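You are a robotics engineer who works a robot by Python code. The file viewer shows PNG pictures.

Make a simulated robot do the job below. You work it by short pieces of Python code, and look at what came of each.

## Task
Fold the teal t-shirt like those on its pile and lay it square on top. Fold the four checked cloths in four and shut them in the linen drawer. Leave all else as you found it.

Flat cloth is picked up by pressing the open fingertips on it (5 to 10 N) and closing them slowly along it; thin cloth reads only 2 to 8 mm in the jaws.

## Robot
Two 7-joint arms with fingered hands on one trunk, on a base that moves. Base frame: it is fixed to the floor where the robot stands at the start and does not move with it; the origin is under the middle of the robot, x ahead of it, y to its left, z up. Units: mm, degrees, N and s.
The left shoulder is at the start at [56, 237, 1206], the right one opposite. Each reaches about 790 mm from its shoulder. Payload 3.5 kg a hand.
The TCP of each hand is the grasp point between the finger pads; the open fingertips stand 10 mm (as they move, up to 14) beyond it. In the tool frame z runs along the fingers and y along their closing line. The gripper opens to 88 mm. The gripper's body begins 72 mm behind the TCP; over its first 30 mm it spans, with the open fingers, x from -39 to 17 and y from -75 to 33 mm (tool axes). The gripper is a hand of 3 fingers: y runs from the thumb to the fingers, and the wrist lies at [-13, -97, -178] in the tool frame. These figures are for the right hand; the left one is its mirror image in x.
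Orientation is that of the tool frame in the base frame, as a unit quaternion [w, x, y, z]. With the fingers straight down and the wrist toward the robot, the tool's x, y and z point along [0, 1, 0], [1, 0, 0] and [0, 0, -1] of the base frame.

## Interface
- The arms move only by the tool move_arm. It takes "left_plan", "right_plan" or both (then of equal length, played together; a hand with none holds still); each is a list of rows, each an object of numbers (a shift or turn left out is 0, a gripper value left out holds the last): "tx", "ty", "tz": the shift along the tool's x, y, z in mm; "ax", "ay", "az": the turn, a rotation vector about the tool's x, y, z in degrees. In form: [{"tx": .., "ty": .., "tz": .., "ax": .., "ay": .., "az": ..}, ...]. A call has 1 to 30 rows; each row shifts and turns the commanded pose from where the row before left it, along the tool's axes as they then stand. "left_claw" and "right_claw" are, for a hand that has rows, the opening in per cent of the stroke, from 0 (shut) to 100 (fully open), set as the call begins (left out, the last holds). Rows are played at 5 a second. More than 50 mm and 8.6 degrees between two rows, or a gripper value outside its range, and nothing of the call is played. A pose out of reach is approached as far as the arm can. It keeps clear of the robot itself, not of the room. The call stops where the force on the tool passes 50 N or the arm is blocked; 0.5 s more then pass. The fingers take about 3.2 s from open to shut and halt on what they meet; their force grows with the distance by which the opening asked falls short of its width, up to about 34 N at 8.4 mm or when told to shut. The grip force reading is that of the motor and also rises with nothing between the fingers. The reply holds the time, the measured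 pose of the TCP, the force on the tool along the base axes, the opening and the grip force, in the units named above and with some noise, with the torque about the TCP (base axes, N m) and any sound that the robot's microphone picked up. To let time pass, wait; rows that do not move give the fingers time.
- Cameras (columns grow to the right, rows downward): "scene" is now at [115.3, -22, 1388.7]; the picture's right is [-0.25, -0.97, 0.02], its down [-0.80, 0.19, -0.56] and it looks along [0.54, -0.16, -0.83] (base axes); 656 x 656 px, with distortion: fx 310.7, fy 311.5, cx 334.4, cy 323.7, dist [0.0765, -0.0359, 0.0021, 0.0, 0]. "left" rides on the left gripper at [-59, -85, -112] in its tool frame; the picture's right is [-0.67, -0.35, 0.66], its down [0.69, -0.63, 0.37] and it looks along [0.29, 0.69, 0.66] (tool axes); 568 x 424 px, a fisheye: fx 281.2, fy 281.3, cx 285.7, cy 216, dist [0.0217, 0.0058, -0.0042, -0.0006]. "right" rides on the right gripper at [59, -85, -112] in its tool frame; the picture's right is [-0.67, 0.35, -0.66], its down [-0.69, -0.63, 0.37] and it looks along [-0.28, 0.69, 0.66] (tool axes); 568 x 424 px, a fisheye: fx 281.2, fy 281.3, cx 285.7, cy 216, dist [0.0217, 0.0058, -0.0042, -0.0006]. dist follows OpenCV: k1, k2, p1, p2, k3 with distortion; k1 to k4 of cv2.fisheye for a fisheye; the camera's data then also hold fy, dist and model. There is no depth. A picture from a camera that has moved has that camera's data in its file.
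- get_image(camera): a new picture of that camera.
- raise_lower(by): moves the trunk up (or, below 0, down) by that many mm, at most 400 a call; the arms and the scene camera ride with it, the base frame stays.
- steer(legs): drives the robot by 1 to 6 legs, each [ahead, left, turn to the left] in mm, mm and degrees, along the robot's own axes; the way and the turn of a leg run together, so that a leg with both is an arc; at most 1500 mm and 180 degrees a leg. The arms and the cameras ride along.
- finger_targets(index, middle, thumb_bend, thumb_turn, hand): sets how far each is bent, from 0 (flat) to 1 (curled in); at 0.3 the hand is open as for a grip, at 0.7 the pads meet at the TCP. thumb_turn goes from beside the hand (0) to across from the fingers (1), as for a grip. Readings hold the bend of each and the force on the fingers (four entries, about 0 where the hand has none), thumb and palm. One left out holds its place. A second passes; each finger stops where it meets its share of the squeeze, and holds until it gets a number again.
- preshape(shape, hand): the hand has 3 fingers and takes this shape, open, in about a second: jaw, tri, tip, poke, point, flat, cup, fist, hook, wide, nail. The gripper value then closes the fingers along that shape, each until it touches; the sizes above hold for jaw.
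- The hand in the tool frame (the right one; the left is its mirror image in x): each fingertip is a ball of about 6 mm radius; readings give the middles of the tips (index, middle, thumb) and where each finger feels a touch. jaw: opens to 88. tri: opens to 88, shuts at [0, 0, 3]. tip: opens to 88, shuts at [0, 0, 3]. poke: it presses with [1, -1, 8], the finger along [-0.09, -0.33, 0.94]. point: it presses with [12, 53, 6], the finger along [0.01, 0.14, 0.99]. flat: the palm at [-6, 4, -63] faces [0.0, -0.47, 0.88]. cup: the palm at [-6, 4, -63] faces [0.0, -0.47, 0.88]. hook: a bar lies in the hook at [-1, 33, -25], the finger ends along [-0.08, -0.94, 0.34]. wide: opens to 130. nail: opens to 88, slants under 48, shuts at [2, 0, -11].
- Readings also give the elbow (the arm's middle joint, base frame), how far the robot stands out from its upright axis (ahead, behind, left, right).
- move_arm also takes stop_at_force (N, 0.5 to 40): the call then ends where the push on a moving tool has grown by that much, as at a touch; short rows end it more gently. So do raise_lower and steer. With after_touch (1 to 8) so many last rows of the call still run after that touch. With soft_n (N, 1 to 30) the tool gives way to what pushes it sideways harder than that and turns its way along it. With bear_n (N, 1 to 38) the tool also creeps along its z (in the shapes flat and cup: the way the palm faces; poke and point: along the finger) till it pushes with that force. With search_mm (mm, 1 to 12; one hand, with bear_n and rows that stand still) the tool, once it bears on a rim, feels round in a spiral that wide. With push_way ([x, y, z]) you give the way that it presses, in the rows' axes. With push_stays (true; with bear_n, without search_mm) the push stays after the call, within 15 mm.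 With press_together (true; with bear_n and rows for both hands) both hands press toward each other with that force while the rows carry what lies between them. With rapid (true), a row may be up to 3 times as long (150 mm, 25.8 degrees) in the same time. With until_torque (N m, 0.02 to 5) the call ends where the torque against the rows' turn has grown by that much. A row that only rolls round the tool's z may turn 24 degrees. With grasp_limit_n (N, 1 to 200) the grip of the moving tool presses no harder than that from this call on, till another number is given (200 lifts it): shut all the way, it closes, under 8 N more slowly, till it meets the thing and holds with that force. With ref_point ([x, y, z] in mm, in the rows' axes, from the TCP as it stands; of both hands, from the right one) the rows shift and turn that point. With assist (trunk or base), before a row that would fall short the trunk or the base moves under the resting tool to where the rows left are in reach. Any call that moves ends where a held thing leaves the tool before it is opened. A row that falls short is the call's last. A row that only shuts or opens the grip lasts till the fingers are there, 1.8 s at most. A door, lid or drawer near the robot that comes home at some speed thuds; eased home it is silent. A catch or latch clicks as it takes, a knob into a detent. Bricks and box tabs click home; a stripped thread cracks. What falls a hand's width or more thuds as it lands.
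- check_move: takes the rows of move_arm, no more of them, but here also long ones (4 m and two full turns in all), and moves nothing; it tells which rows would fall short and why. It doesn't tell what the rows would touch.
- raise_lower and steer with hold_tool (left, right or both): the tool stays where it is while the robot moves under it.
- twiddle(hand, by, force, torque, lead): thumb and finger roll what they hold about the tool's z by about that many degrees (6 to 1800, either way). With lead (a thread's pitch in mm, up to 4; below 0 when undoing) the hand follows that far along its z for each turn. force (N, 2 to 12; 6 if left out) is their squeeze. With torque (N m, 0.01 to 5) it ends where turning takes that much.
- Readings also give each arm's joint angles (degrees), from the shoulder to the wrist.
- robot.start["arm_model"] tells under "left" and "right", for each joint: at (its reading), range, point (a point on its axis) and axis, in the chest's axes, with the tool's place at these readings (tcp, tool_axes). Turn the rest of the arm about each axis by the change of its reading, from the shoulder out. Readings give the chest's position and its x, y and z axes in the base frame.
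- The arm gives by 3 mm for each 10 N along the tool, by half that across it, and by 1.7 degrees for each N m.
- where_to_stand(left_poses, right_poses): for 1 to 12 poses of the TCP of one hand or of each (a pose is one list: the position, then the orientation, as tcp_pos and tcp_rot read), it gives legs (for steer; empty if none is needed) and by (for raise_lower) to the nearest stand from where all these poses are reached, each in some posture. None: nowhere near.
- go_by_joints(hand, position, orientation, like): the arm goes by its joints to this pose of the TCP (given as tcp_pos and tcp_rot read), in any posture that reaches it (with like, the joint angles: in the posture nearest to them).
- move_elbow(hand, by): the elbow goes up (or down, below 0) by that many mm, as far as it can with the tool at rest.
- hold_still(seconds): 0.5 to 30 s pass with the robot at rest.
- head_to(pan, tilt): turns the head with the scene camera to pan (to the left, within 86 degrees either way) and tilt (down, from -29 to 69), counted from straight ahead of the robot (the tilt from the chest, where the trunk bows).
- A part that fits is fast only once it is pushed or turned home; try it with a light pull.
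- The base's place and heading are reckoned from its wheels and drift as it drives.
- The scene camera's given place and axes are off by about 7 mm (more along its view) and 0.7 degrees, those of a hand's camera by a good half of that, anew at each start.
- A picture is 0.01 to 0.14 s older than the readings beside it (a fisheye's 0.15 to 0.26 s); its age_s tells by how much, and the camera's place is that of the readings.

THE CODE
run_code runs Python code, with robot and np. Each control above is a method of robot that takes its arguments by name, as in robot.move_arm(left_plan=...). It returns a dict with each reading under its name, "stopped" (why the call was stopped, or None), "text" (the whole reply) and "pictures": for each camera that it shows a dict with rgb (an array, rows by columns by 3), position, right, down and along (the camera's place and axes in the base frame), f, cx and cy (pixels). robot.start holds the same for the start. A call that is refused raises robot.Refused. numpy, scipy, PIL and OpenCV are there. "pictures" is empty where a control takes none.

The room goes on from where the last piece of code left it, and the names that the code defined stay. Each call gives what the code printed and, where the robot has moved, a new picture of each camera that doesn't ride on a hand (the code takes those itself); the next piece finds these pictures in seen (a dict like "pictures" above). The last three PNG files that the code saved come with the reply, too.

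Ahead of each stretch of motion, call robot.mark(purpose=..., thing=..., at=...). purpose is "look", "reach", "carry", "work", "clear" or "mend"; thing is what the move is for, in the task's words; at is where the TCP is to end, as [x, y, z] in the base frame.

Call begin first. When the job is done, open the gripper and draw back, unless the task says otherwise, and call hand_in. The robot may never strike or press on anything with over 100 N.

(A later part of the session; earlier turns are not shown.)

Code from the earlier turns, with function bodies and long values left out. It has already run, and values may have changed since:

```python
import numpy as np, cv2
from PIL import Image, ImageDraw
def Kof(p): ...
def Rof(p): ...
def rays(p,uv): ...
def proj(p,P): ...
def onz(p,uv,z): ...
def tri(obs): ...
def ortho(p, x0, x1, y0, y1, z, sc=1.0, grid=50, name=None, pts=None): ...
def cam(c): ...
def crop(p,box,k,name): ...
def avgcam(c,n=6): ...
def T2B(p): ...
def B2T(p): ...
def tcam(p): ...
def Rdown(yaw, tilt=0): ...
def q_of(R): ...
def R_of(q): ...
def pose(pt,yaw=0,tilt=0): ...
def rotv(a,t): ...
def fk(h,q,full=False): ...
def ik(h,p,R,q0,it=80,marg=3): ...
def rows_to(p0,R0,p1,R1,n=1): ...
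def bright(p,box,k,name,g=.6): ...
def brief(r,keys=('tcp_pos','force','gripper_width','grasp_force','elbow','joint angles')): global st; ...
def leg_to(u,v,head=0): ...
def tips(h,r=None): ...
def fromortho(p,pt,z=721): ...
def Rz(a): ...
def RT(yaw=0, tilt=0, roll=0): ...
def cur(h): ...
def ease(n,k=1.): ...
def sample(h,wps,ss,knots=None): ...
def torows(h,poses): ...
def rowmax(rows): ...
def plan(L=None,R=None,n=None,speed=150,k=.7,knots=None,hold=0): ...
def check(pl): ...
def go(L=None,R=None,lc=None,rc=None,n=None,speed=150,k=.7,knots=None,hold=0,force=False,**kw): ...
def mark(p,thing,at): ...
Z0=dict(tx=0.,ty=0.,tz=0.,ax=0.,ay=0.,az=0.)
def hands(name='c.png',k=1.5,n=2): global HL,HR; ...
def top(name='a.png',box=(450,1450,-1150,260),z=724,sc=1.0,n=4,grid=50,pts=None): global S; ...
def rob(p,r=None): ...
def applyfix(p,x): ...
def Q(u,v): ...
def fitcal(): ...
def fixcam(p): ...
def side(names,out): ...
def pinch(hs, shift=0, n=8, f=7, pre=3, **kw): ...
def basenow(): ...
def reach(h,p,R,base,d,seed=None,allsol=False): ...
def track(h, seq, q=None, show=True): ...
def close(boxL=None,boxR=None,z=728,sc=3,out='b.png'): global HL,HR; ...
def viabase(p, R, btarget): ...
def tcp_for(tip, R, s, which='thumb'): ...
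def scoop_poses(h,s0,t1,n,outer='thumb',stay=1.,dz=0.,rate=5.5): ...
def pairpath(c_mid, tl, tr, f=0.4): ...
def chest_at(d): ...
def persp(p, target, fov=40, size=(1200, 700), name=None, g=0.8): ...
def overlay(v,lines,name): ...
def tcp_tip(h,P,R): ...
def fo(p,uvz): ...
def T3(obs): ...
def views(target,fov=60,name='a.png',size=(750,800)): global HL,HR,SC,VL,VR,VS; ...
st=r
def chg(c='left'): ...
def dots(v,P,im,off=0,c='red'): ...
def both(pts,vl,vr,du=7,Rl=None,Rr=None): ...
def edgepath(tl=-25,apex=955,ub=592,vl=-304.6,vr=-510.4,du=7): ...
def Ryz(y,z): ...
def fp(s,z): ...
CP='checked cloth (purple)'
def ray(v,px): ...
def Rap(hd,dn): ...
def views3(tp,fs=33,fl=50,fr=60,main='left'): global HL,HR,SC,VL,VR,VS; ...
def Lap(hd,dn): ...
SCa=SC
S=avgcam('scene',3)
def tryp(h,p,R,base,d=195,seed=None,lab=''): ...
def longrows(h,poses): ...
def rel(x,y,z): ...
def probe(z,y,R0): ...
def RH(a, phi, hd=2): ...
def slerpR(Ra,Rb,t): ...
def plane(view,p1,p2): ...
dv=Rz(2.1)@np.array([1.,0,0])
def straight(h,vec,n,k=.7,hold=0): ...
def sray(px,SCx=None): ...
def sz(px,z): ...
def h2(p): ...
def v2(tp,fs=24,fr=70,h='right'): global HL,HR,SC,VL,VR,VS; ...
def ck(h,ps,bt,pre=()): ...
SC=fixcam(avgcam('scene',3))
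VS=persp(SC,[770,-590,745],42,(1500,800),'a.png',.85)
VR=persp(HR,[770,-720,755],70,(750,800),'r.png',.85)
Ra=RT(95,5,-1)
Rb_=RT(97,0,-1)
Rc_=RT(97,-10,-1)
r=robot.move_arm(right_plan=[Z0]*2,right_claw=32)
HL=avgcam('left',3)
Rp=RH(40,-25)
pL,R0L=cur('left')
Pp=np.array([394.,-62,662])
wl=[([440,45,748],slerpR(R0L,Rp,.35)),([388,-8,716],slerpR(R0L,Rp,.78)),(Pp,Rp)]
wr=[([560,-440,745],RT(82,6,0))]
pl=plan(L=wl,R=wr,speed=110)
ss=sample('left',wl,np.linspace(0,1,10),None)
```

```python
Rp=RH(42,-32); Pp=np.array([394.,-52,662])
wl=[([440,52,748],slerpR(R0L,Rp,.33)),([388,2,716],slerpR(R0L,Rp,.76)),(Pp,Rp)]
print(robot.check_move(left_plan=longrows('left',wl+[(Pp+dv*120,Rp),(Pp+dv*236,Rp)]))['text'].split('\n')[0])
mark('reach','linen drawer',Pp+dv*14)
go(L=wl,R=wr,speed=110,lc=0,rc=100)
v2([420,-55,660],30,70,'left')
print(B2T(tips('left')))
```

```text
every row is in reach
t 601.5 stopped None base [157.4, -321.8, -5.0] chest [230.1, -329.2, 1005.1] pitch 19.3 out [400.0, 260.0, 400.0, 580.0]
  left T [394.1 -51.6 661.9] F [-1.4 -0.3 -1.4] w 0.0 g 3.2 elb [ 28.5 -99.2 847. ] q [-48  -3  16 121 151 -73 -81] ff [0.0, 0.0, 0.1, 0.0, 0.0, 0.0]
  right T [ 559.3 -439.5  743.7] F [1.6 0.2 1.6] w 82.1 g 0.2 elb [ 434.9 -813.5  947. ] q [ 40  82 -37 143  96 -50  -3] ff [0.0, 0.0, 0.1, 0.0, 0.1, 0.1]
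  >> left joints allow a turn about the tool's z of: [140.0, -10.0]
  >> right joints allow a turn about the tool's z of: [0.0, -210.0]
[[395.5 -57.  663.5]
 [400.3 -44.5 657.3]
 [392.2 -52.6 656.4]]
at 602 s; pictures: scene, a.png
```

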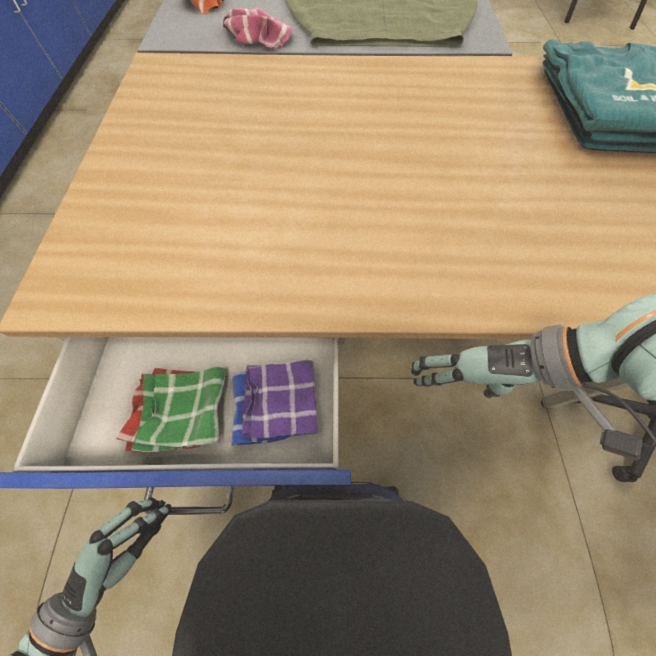

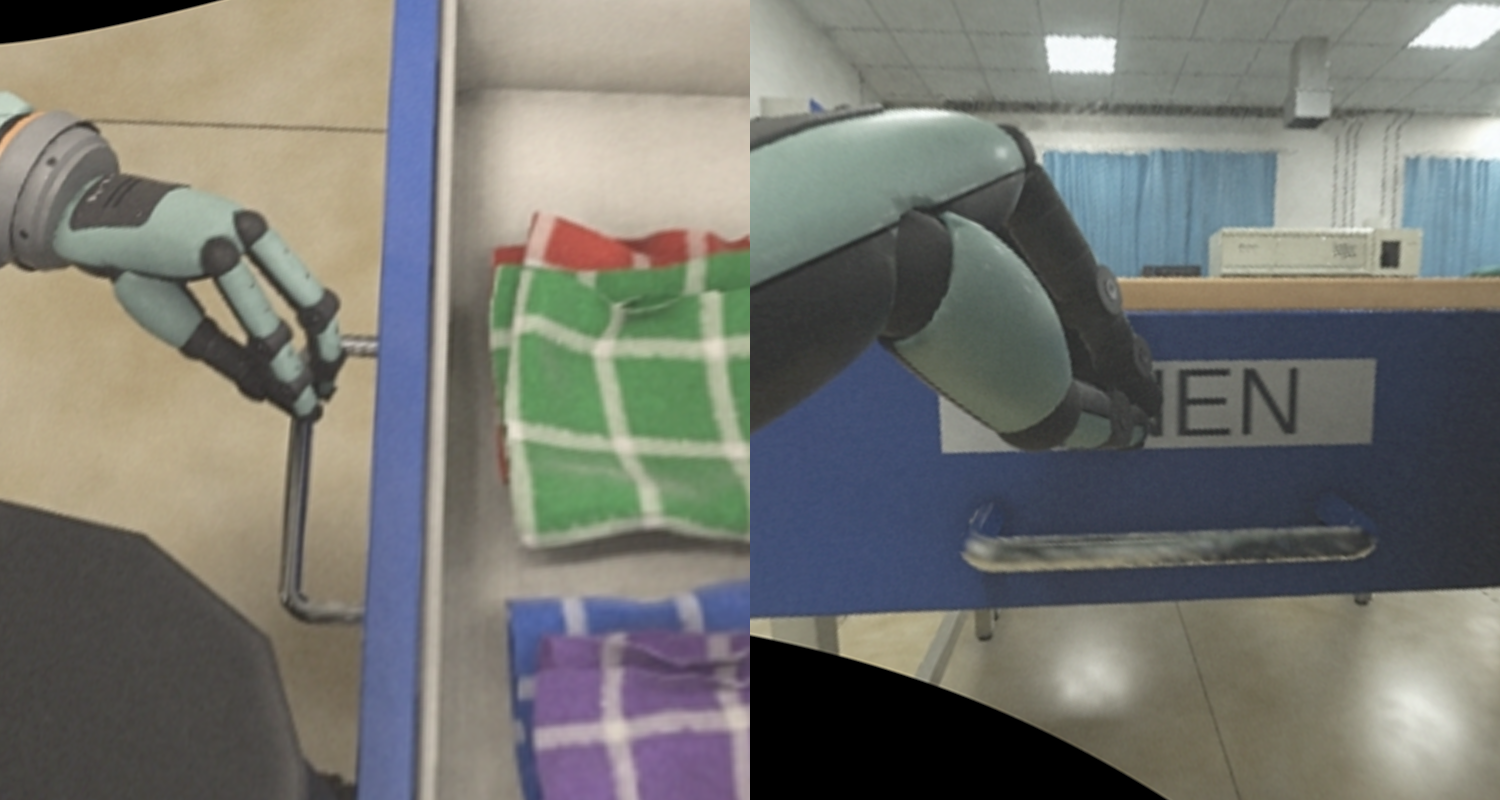

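```python
p0=cur('left')[0]
mark('work','linen drawer',p0+dv*234)
rows=straight('left',dv*214,20)
ok,t=check(dict(left_plan=rows)); print(t)
r=robot.move_arm(left_plan=rows); brief(r)
if r['stopped'] is None:
    r=robot.move_arm(left_plan=straight('left',dv*30,10,k=0),stop_at_force=12); brief(r)
print(cur('left')[0]-p0)
v2([635,-55,660],30,80,'left')
HR=avgcam('right',3); VR=persp(HR,[640,-250,680],50,(1000,800),'c.png',.85)
```

```text
every row is in reach
t 605.8 stopped None base [157.4, -321.8, -5.0] chest [229.8, -329.4, 1003.2] pitch 19.4 out [430.0, 260.0, 400.0, 580.0]
  left T [604.4 -43.3 663.2] F [-13.6  -4.1  -0.4] w 0.0 g 2.5 elb [148.   17.5 738. ] q [-15  15   8 118 125 -34 -70] ff [0.0, 12.6, 0.0, 0.1, 0.1, 0.0]
  right T [ 558.7 -439.6  744.2] F [2.3 0.4 1.1] w 82.1 g 0.1 elb [ 436.  -813.3  947. ] q [ 40  83 -37 143  96 -50  -3] ff [0.0, 0.0, 0.0, 0.0, 0.1, 0.1]
  >> left_touch: [-, [11.0, 12.2, -2.7], -]
  >> left joints allow a turn about the tool's z of: [360.0, -20.0]
t 608.2 stopped stopped in row 9 (left hand): the force on the tool changed by as much as was asked; the commanded pose now lies on the row's line, as far along as the tool got base [157.5, -321.7, -5.1] chest [230.3, -328.9, 1003.2] pitch 19.4 out [450.0, 260.0, 400.0, 580.0]
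  left T [623.3 -42.4 663.1] F [-10.5  -0.6   0.1] w 0.0 g 2.8 elb [164.5  22.5 731. ] q [-12  16   7 116 123 -32 -68] ff [0.0, 10.3, 0.0, 0.0, 0.0, 0.1]
  right T [ 558.9 -439.2  744.3] F [2.  0.4 1.1] w 82.1 g 0.0 elb [ 436.  -813.3  947. ] q [ 40  83 -37 143  96 -50  -3] ff [0.0, 0.0, 0.1, 0.1, 0.0, 0.0]
  >> left_touch: [-, [12.2, 11.9, -3.4], -]
  >> left joints allow a turn about the tool's z of: [360.0, -20.0]
  >> stopped in row 9 (left hand): the force on the tool changed by as much as was asked; the commanded pose now lies on the row's line, as far along as the tool got
[229.2   9.2   1.2]
at 608 s; pictures: scene, a.png, c.png
```

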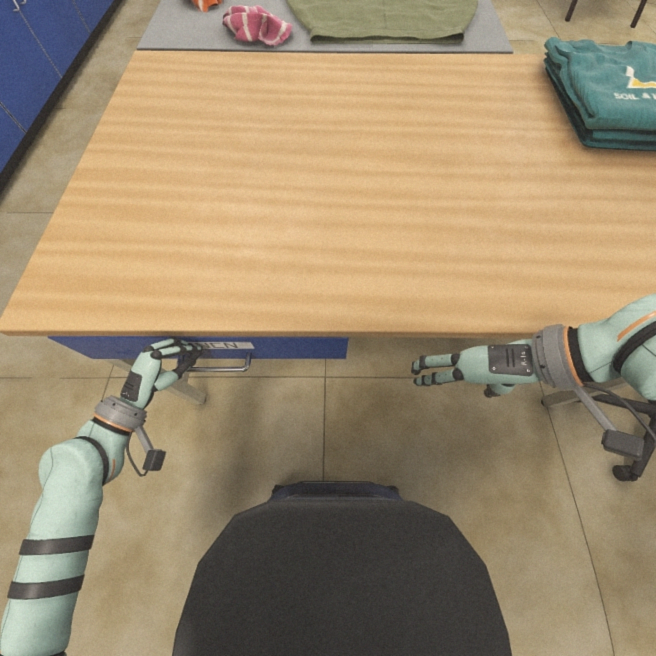

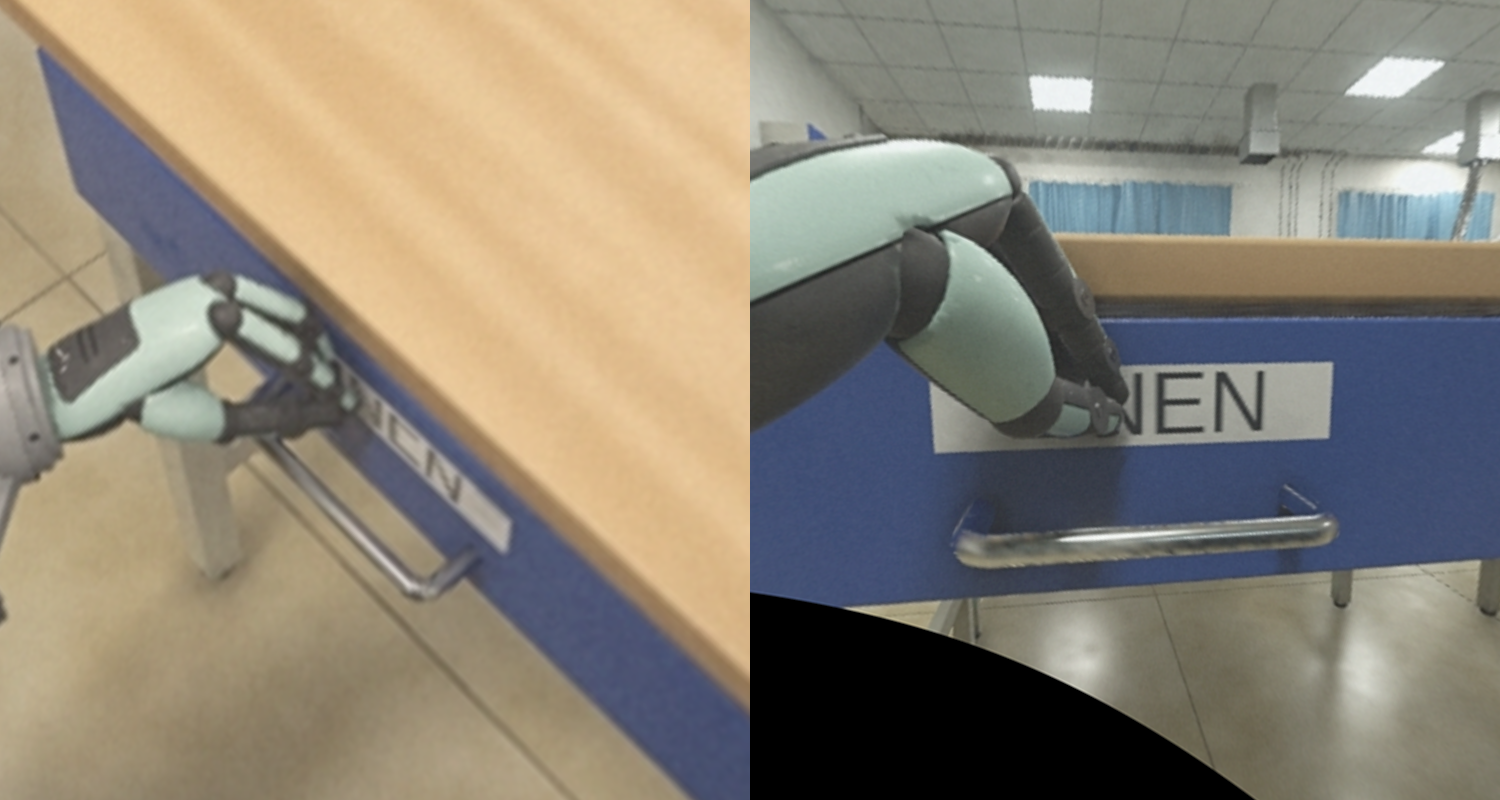

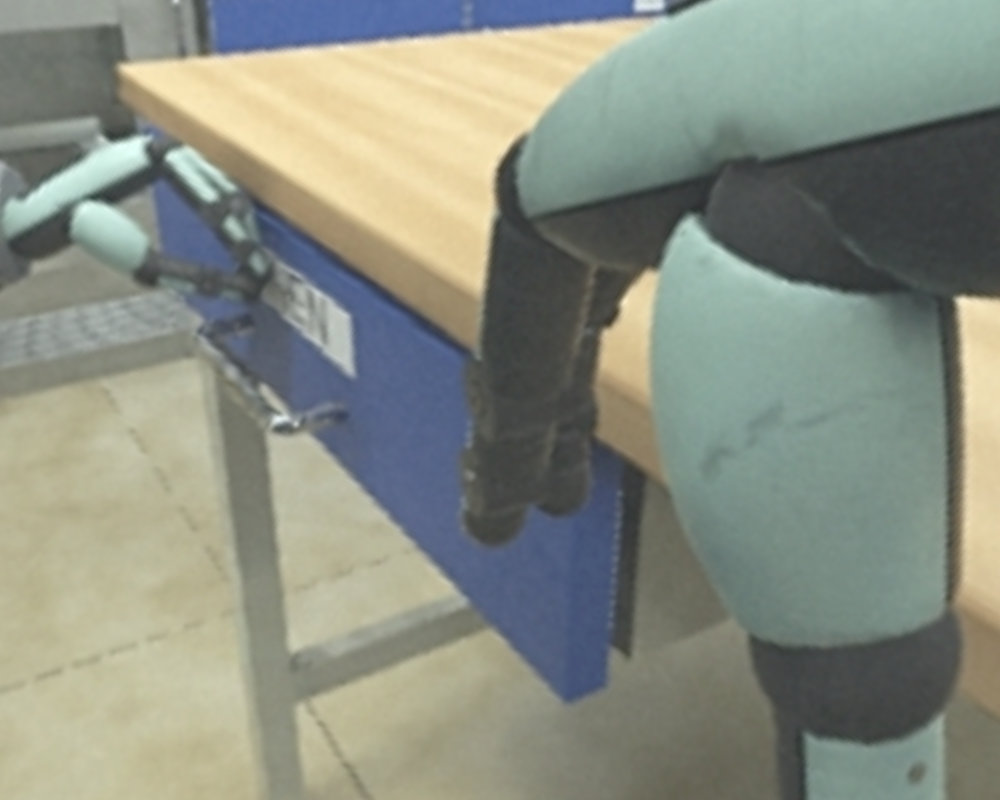

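```python
p0,R0=cur('left')
tg=np.array([535.,10,700])
mark('clear','linen drawer',tg)
go(L=[(p0+[-35,10,14],R0),(tg,RH(50,-36))],n=9,lc=100)
SC=fixcam(avgcam('scene',4)); HL=avgcam('left',3); HR=avgcam('right',3)
VS=persp(SC,[635,-70,660],30,(750,800),'s.png',.85); VL=persp(HL,[635,-70,660],75,(900,800),'r.png',.85); side(['s.png','r.png'],'a.png')
ortho(tcam(SC),560,700,-330,240,722,sc=2.6,grid=25,name='b.png')
Image.fromarray(SC['rgb']).resize((1312,1312),Image.LANCZOS).save('c.png')
```

```text
t 610.4 stopped None base [157.4, -321.8, -5.0] chest [231.5, -328.7, 1003.1] pitch 19.5 out [400.0, 260.0, 470.0, 580.0]
  left T [538.8  10.1 699.4] F [-1.1 -0.  -0.7] w 79.4 g 0.0 elb [ 94.8  72.3 803. ] q [-28  27  17 126 134 -38 -55] ff [0.0, 0.1, 0.1, 0.0, 0.0, 0.0]
  right T [ 559.4 -439.   743.9] F [1.5 0.6 1.5] w 82.1 g 0.0 elb [ 436.  -813.3  947. ] q [ 40  83 -37 143  96 -50  -3] ff [0.1, 0.0, 0.0, 0.0, 0.0, 0.1]
  >> left joints allow a turn about the tool's z of: [210.0, -50.0]
at 611 s; pictures: scene, a.png, b.png, c.png
```

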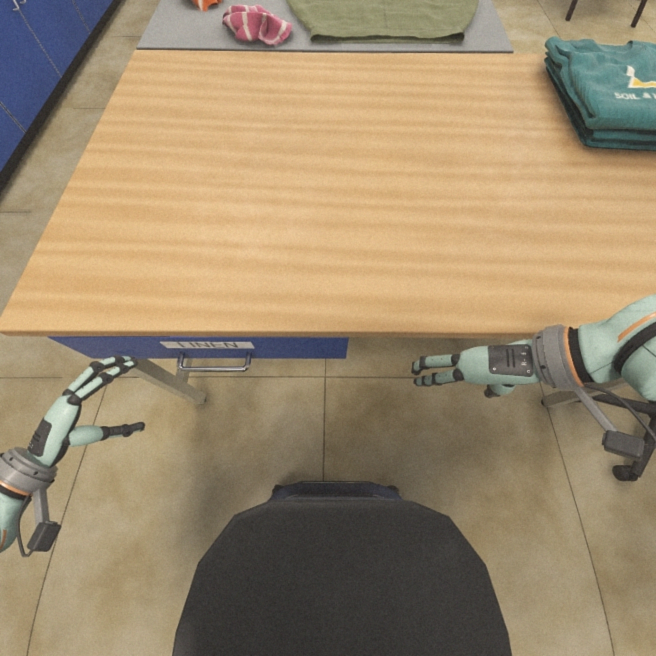

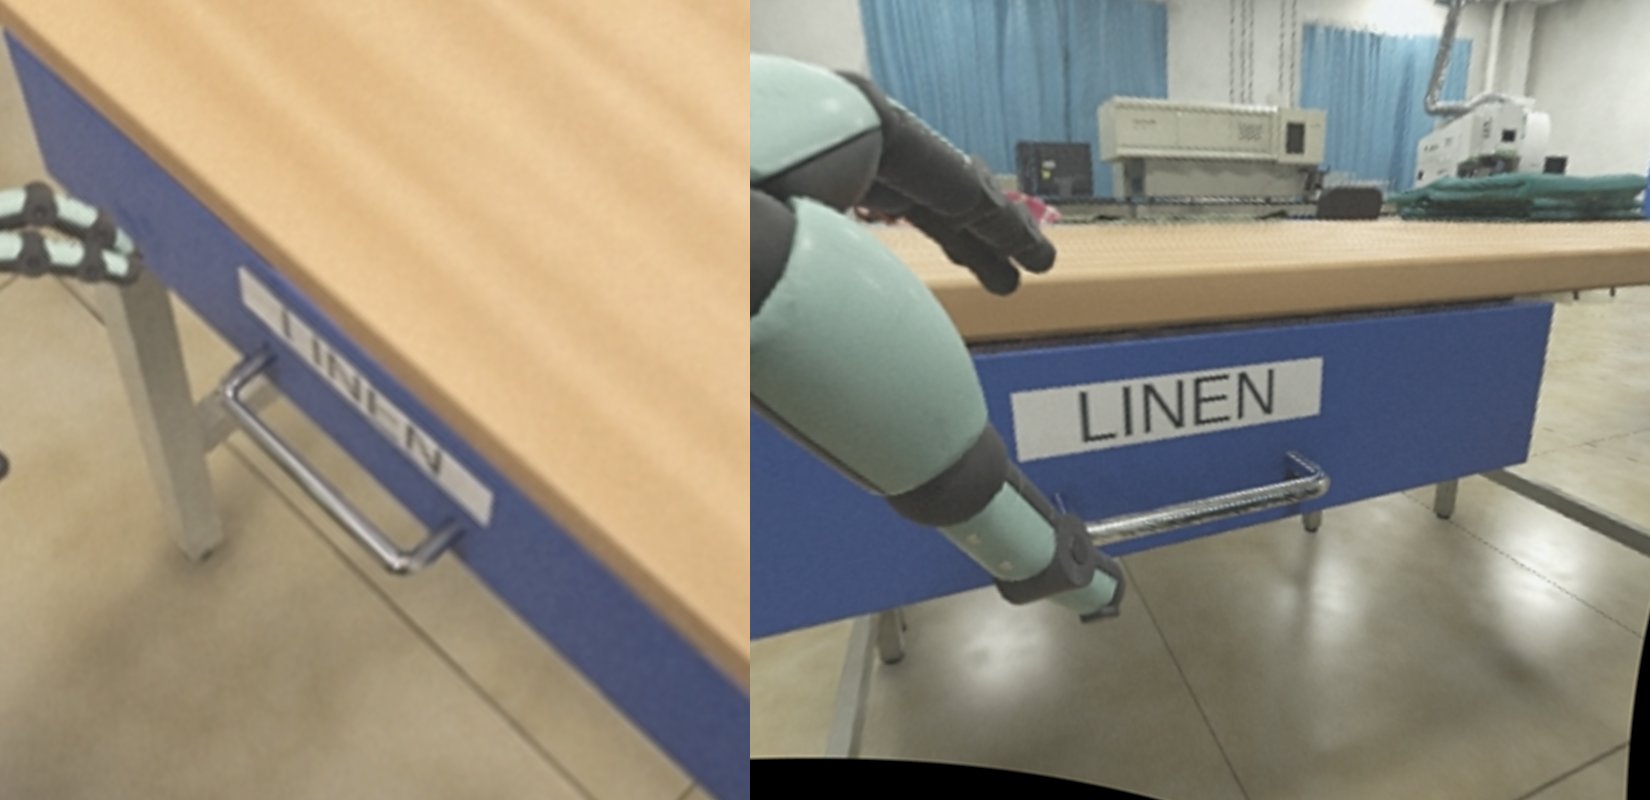

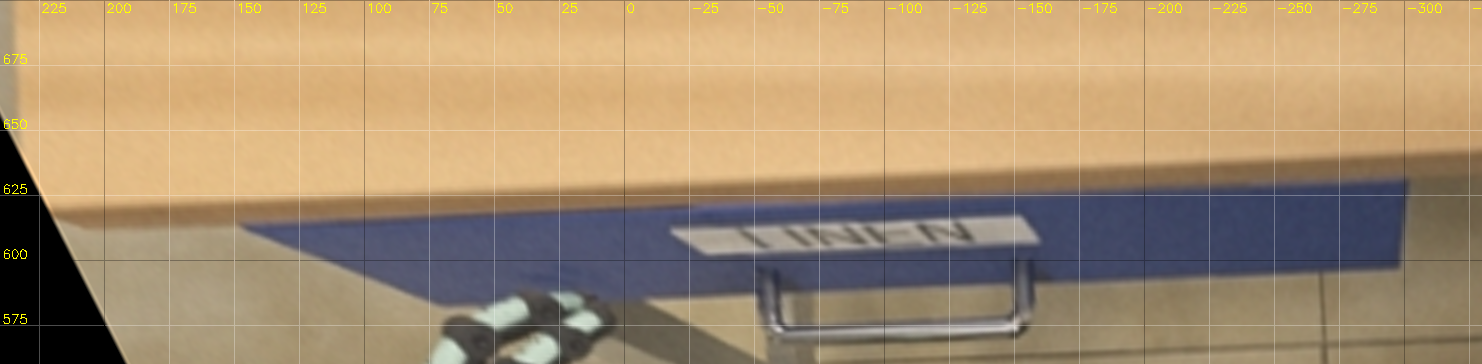

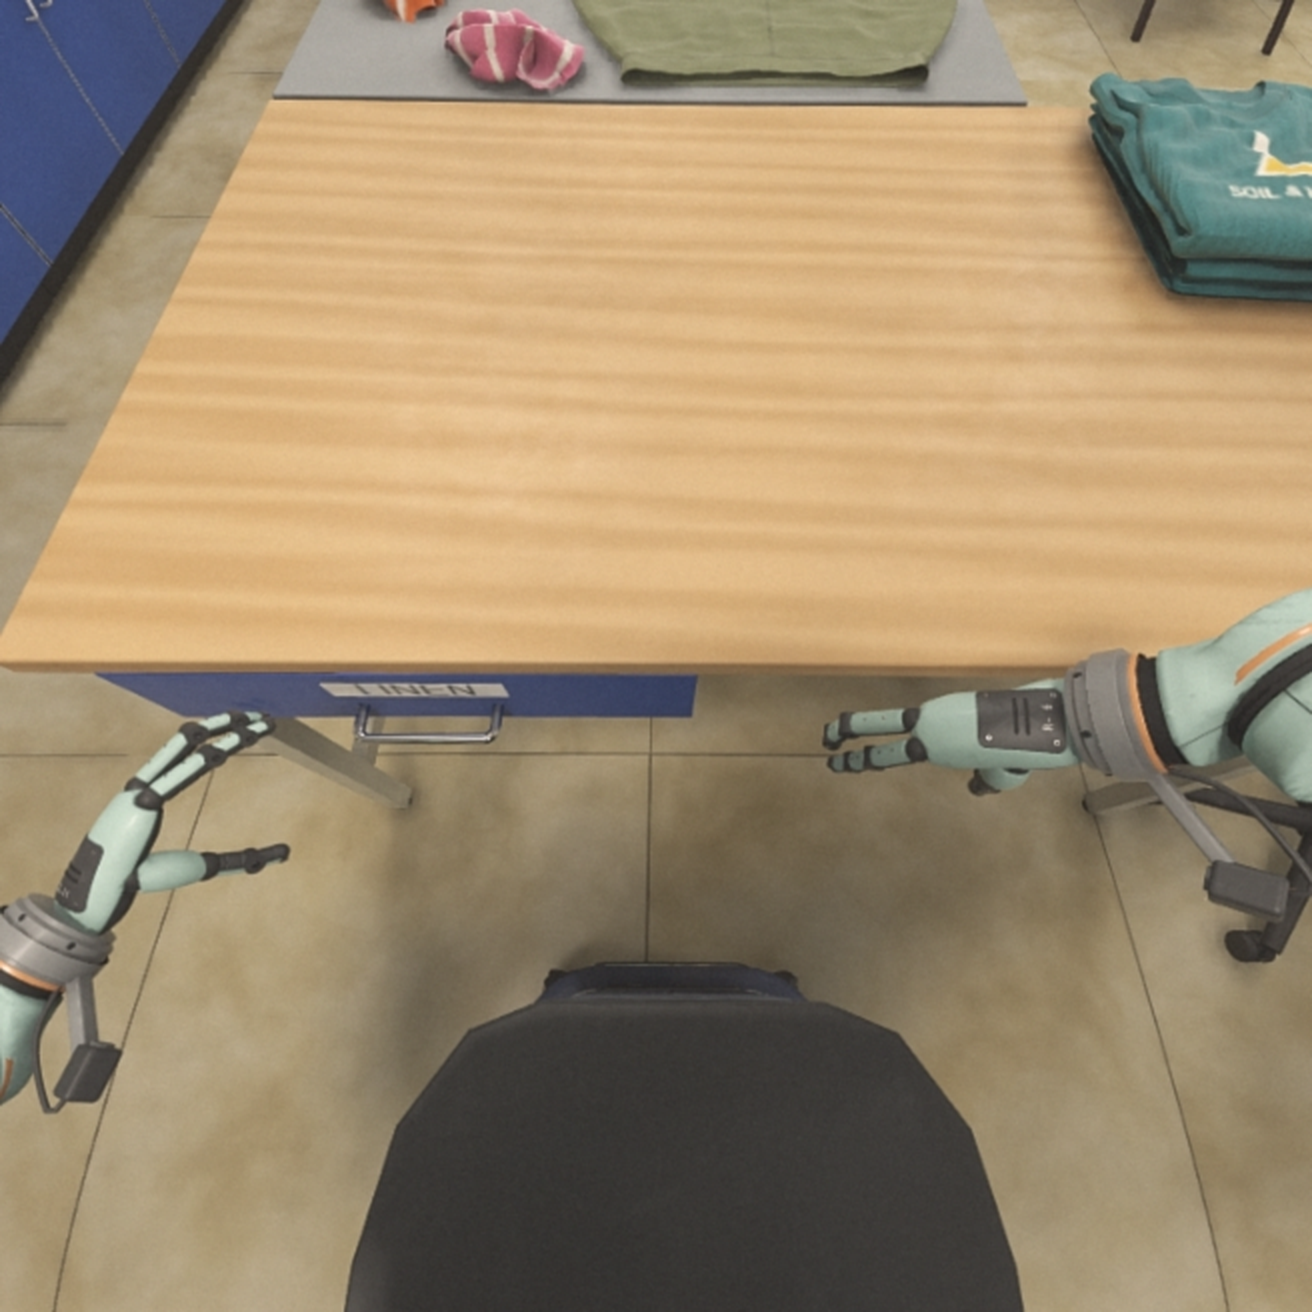

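```python
a=T3([(VS,(244,305)),(VL,(1019-750,461))]); b_=T3([(VS,(239,267)),(VL,(1012-750,394))]); c_=T3([(VS,(488,527)),(VL,(1320-750,414))])
def edge_u(S_,v):
    # u of the table's top edge at v, from the brightness step in an ortho strip
    q=tcam(S_); us=np.arange(605,660,.25); P=np.array([[u,v+dvv,722] for u in us for dvv in range(-20,21,4)],float)
    uv=proj(q,P).astype(np.float32); g=cv2.remap(S_['rgb'],uv[:,:1],uv[:,1:],cv2.INTER_LINEAR).reshape(len(us),-1,3).astype(float).mean(1)[:,1]
    d=np.convolve(np.gradient(g),np.ones(9)/9,'same'); m=(us>624)&(us<645); return us[m][np.argmax(d[m])]
print('table edge now at v=10:',edge_u(SC,10),' label u now',a[0],b_[0],' before: label 635.3, edge',edge_u(S if False else SCa,14))
VP=persp(SC,[1200,-860,770],30,(1000,800),'s.png',.85); VQ=persp(HL,[1200,-900,760],22,(800,800),'r.png',.85); side(['s.png','r.png'],'a.png')
```

```text
[629.6  12.5 644.3] [0.3 0.3]
[629.8  12.5 673.3] [0.4 0.4]
[ 636.9 -137.7  643.8] [0.8 0.8]
table edge now at v=10: 627.75  label u now 629.5873732155817 629.7787686869152  before: label 635.3, edge 627.5
at 611 s; pictures: a.png
```

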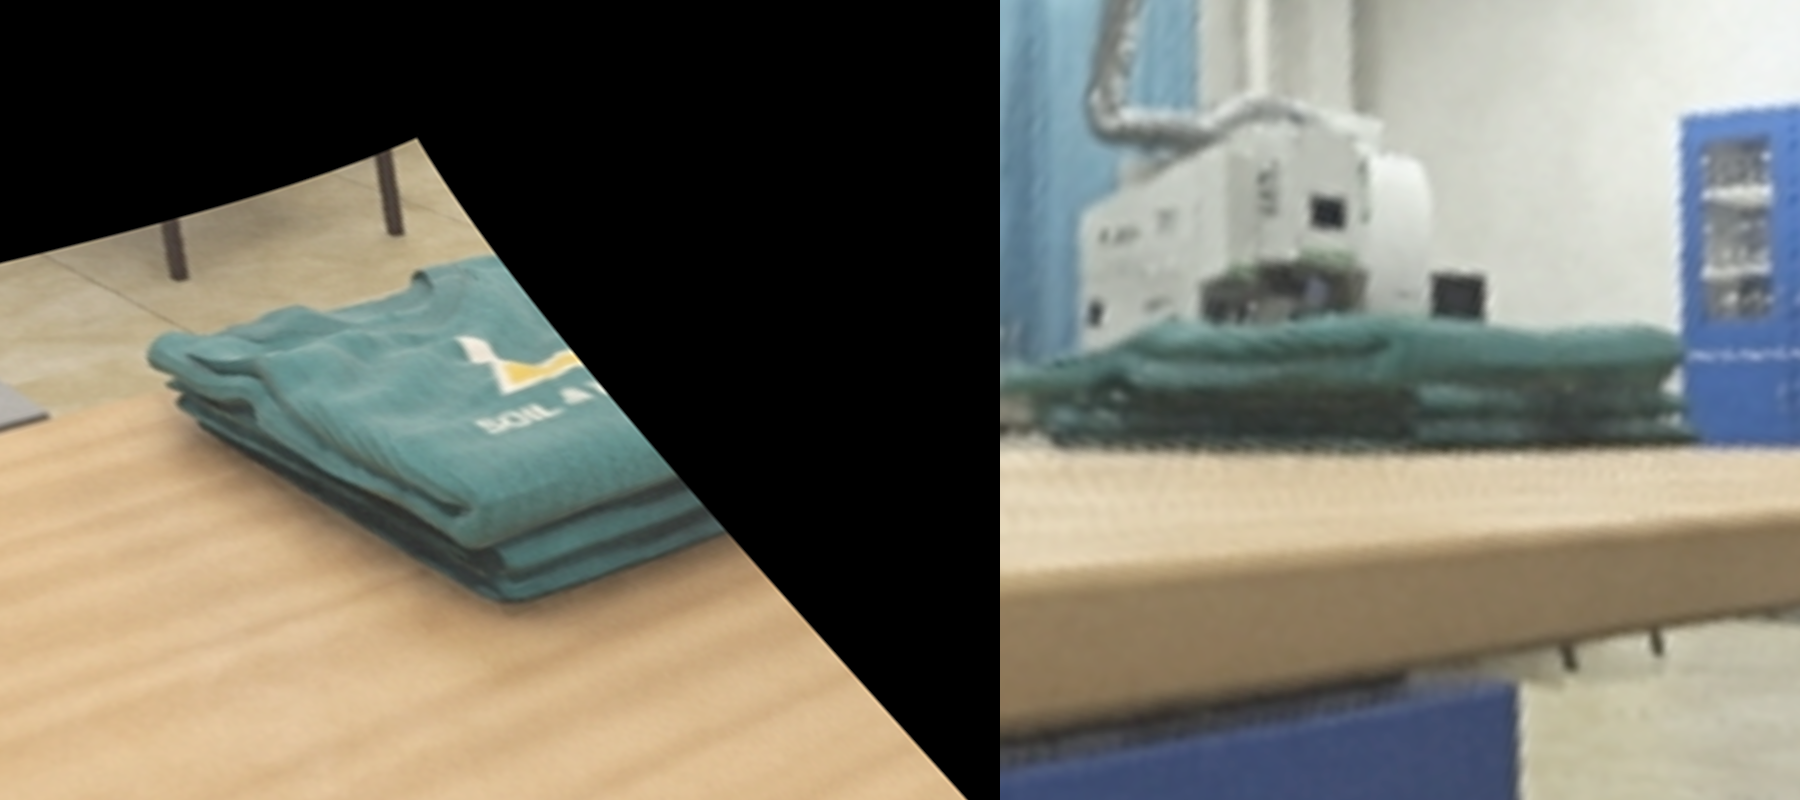

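```python
Rp2=RH(28,-16); P1=np.array([606.,-58,663])
wl=[([570,-25,685],slerpR(cur('left')[1],Rp2,.6)),(P1,Rp2)]
print(robot.check_move(left_plan=longrows('left',wl+[(P1+dv*45,Rp2)]))['text'].split('\n')[0])
mark('mend','linen drawer',P1+dv*22)
go(L=wl,n=14,lc=0,grasp_limit_n=25)
print(B2T(tips('left')))
HL=avgcam('left',3); HL0=HL
r=robot.move_arm(left_plan=straight('left',dv*42,16,k=0),stop_at_force=36); brief(r)
print(st['left_fingertips'],B2T(tips('left')))
SC=fixcam(avgcam('scene',4)); HL=avgcam('left',3); HR=avgcam('right',3)
VS=persp(SC,[635,-70,660],30,(750,800),'s.png',.85); VL=persp(HL,[635,-70,660],85,(900,800),'r.png',.85); side(['s.png','r.png'],'a.png')
VR=persp(HR,[640,-250,680],50,(1000,800),'c.png',.85)
```

```text
every row is in reach
t 616.4 stopped None base [157.4, -321.8, -5.0] chest [231.2, -329.4, 1003.8] pitch 19.4 out [430.0, 260.0, 340.0, 580.0]
  left T [605.8 -57.5 663. ] F [ 0.5 -0.5 -0.6] w 0.0 g 0.0 elb [141.5 -76.1 733. ] q [ -17   -3    7  116  140  -37 -109] ff [0.0, 0.0, 0.0, 0.1, 0.1, 0.0]
  right T [ 559.2 -439.6  743.7] F [1.9 0.4 1.2] w 82.1 g 0.0 elb [ 434.9 -813.5  947. ] q [ 40  83 -37 143  96 -50  -3] ff [0.0, 0.1, 0.0, 0.1, 0.1, 0.0]
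  >> left joints allow a turn about the tool's z of: [360.0, -20.0]
[[610.4 -62.6 664.1]
 [613.8 -49.7 664.5]
 [604.4 -58.1 654.5]]
t 620.1 stopped None base [157.2, -321.8, -5.0] chest [226.8, -329.1, 1002.8] pitch 19.2 out [460.0, 260.0, 340.0, 580.0]
  left T [635.5 -55.3 666.3] F [-33.6  -1.1  -0.2] w 0.0 g 2.5 elb [167.2 -63.8 717.1] q [ -11   -1    7  113  140  -33 -112] ff [9.1, 26.4, 0.1, 0.0, 0.0, 0.0]
  right T [ 556.8 -439.5  745. ] F [1.9 0.7 1.1] w 82.1 g 0.1 elb [ 435.9 -813.4  946. ] q [ 40  83 -37 143  96 -50  -3] ff [0.0, 0.0, 0.0, 0.1, 0.1, 0.1]
  >> left_touch: [[-2.7, -2.6, 5.7], [10.5, 22.7, -15.8], -]
  >> left joints allow a turn about the tool's z of: [360.0, -30.0]
  >> heard: thud
[[-5.1, -2.3, 2.3], [9.0, -4.9, 0.0], [0.8, -8.9, 1.8]] [[635.5 -60.8 663.9]
 [635.1 -46.6 660.8]
 [633.2 -55.1 657.5]]
at 620 s; pictures: scene, a.png, c.png
```

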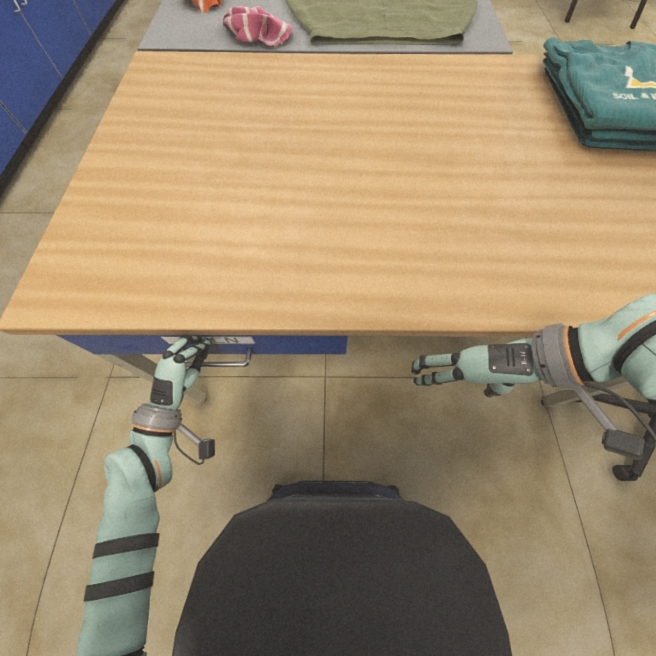

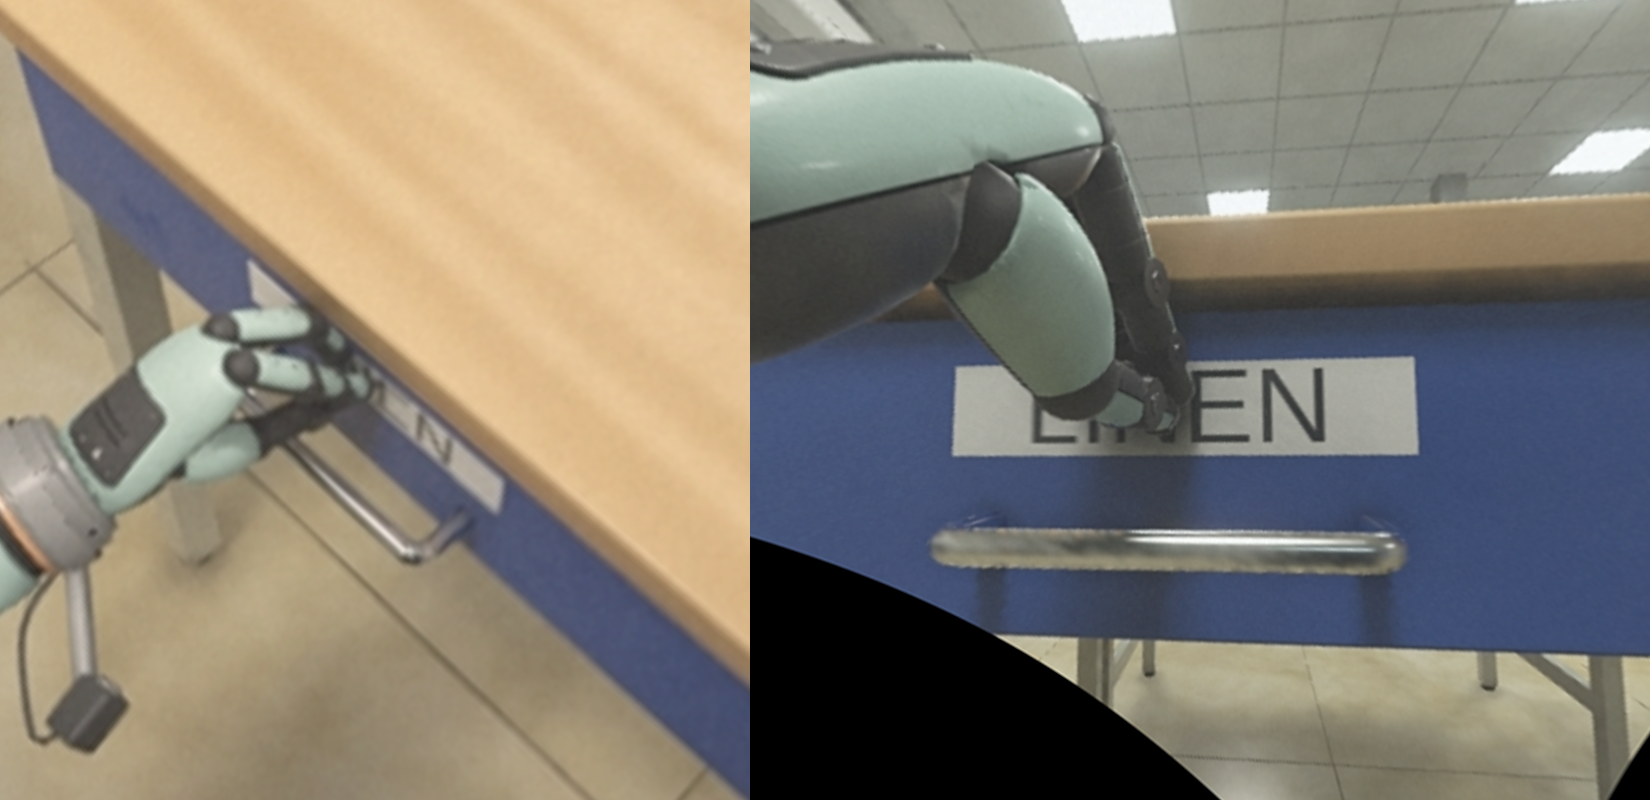

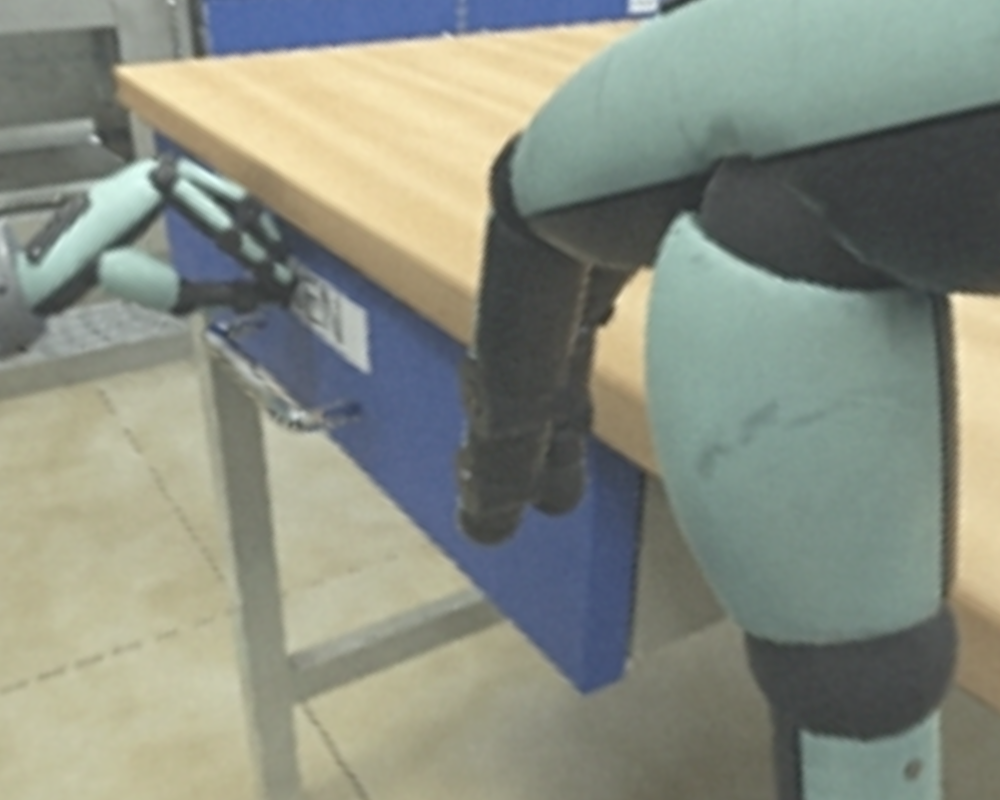

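```python
p0,R0=cur('left')
tg=np.array([520.,5,690])
mark('clear','linen drawer',tg)
go(L=[(p0+[-45,8,6],R0),(tg,RH(42,-30))],n=11,lc=100)
SC=fixcam(avgcam('scene',4)); HL=avgcam('left',3); HR=avgcam('right',3)
VS=persp(SC,[635,-70,660],30,(750,800),'s.png',.85); VL=persp(HL,[635,-70,660],75,(900,800),'r.png',.85); side(['s.png','r.png'],'a.png')
VR=persp(HR,[640,-250,680],50,(1000,800),'c.png',.85)
```

```text
t 622.7 stopped None base [157.4, -321.8, -5.0] chest [231.5, -328.9, 1002.7] pitch 19.5 out [400.0, 260.0, 450.0, 580.0]
  left T [533.    5.4 689. ] F [-0.8 -1.1 -0.5] w 85.2 g 0.1 elb [ 84.7  47.8 800. ] q [-30  22  14 124 144 -37 -79] ff [0.0, 0.0, 0.0, 0.0, 0.1, 0.0]
  right T [ 559.3 -439.1  743.7] F [1.2 0.4 0.5] w 82.1 g 0.0 elb [ 435.9 -813.4  947. ] q [ 40  83 -37 143  96 -50  -3] ff [0.0, 0.0, 0.0, 0.0, 0.1, 0.1]
  >> left joints allow a turn about the tool's z of: [190.0, -60.0]
at 623 s; pictures: scene, a.png, c.png
```

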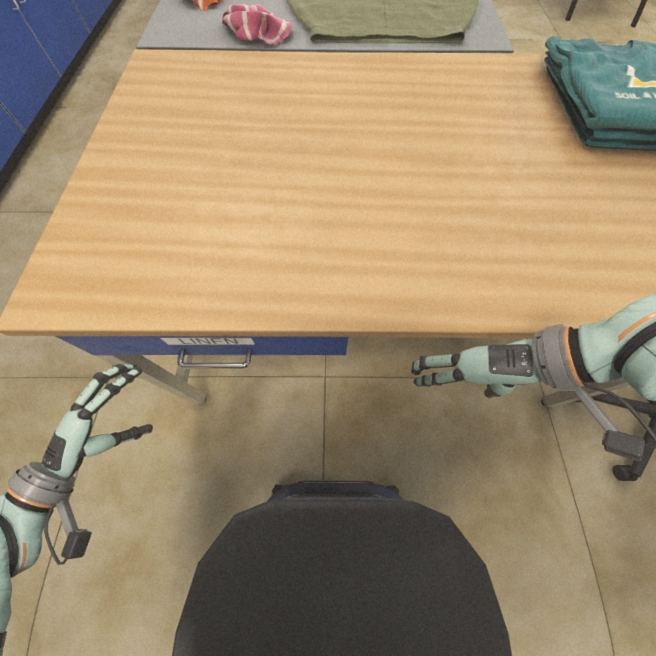

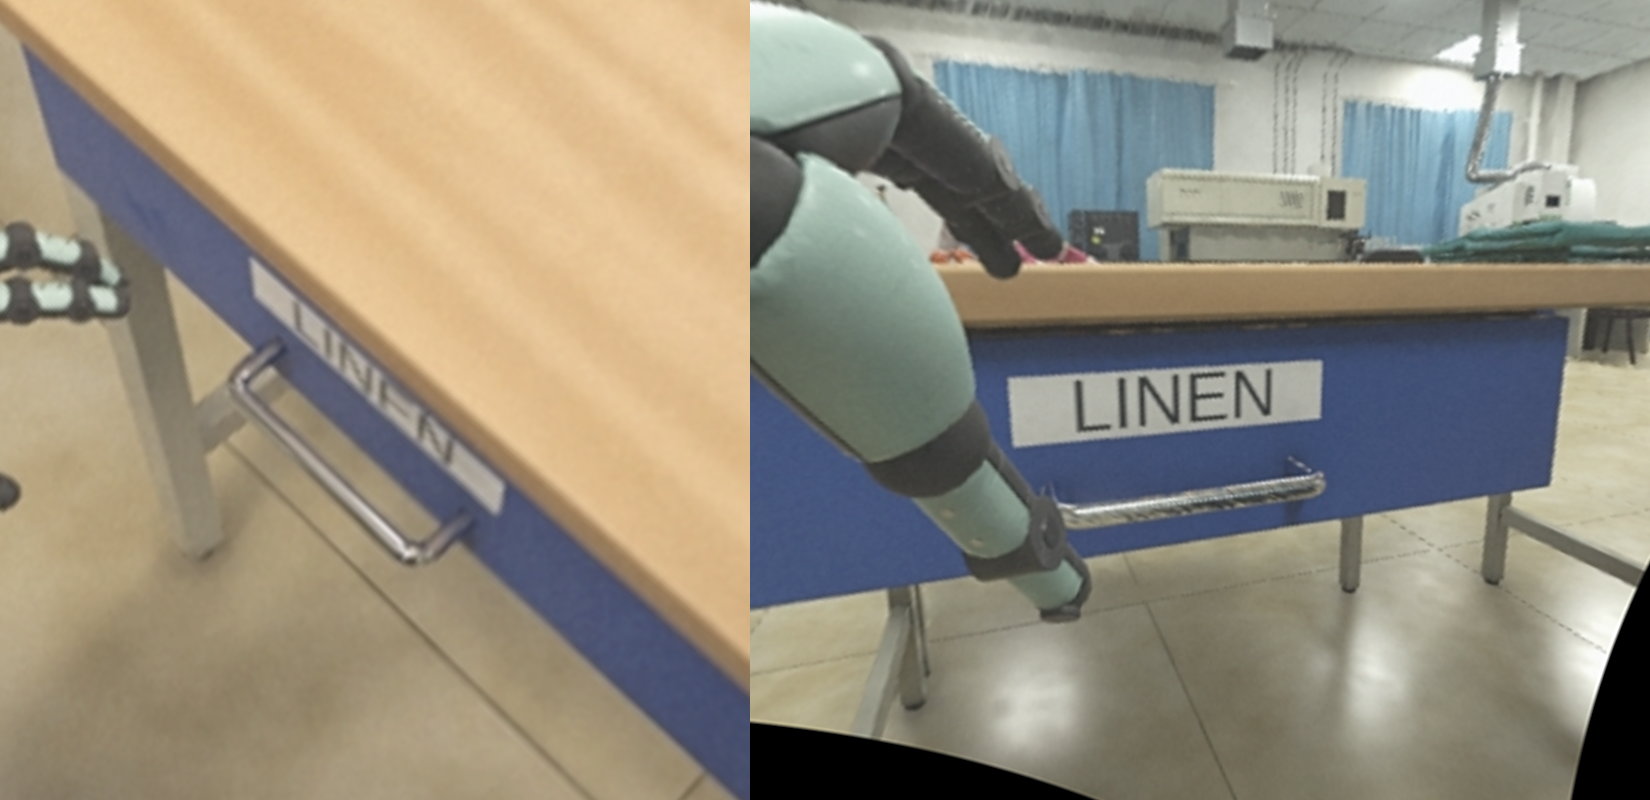

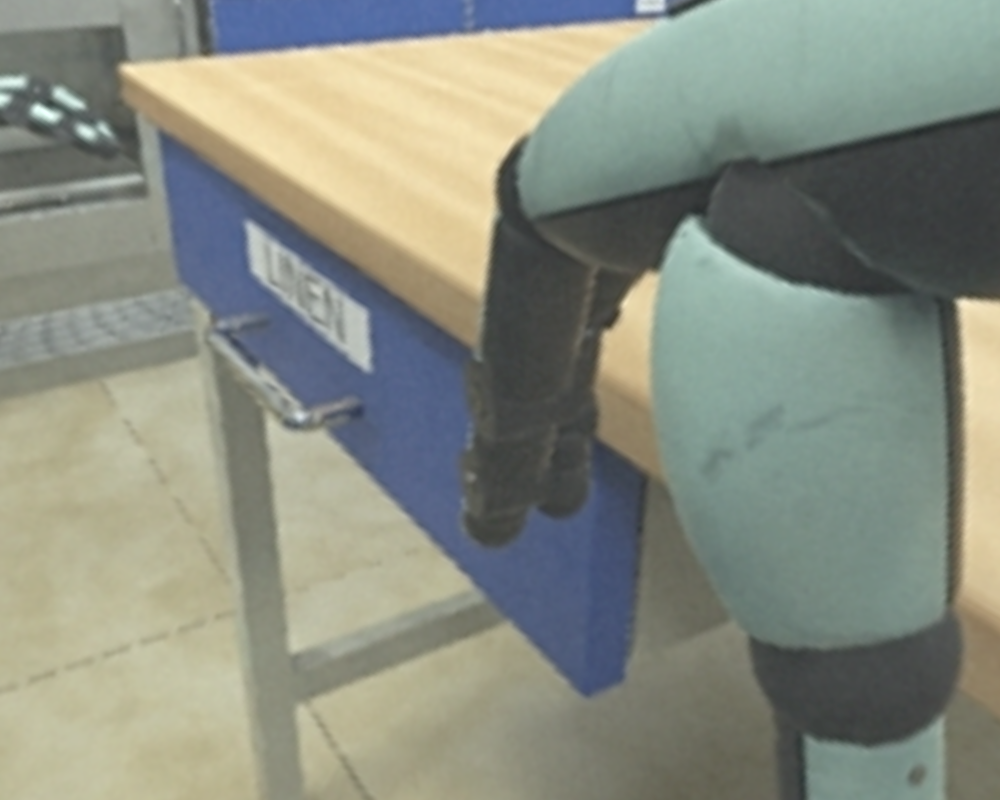

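```python
a=T3([(VS,(255,297)),(VL,(1013-750,447))]); b_=T3([(VS,(250,258)),(VL,(1008-750,378))]); c_=T3([(VS,(499,515)),(VL,(1321-750,418))])
print('edge',edge_u(SC,10),'offset',a[0]-edge_u(SC,10),'(was 7.8 at first)')
print(B2T(tips('left')),B2T(tips('right')),st['left_gripper_width'],st['right_gripper_width'])
```

```text
[635.9  12.7 644.1] [0.2 0.2]
[636.   12.8 673.8] [0.4 0.4]
[ 643.3 -137.3  644.9] [0.4 0.4]
edge 628.0 offset 7.93894162008462 (was 7.8 at first)
[[566.6   1.2 725.3]
 [572.7  13.  720.3]
 [498.8   3.6 651.4]] [[ 560.6 -392.6  745.5]
 [ 574.8 -391.1  745. ]
 [ 552.8 -488.   737. ]] 85.2 82.1
at 623 s; pictures: none, as the robot has not moved
```

Request:
hand_in()

```text
Handed in.
```

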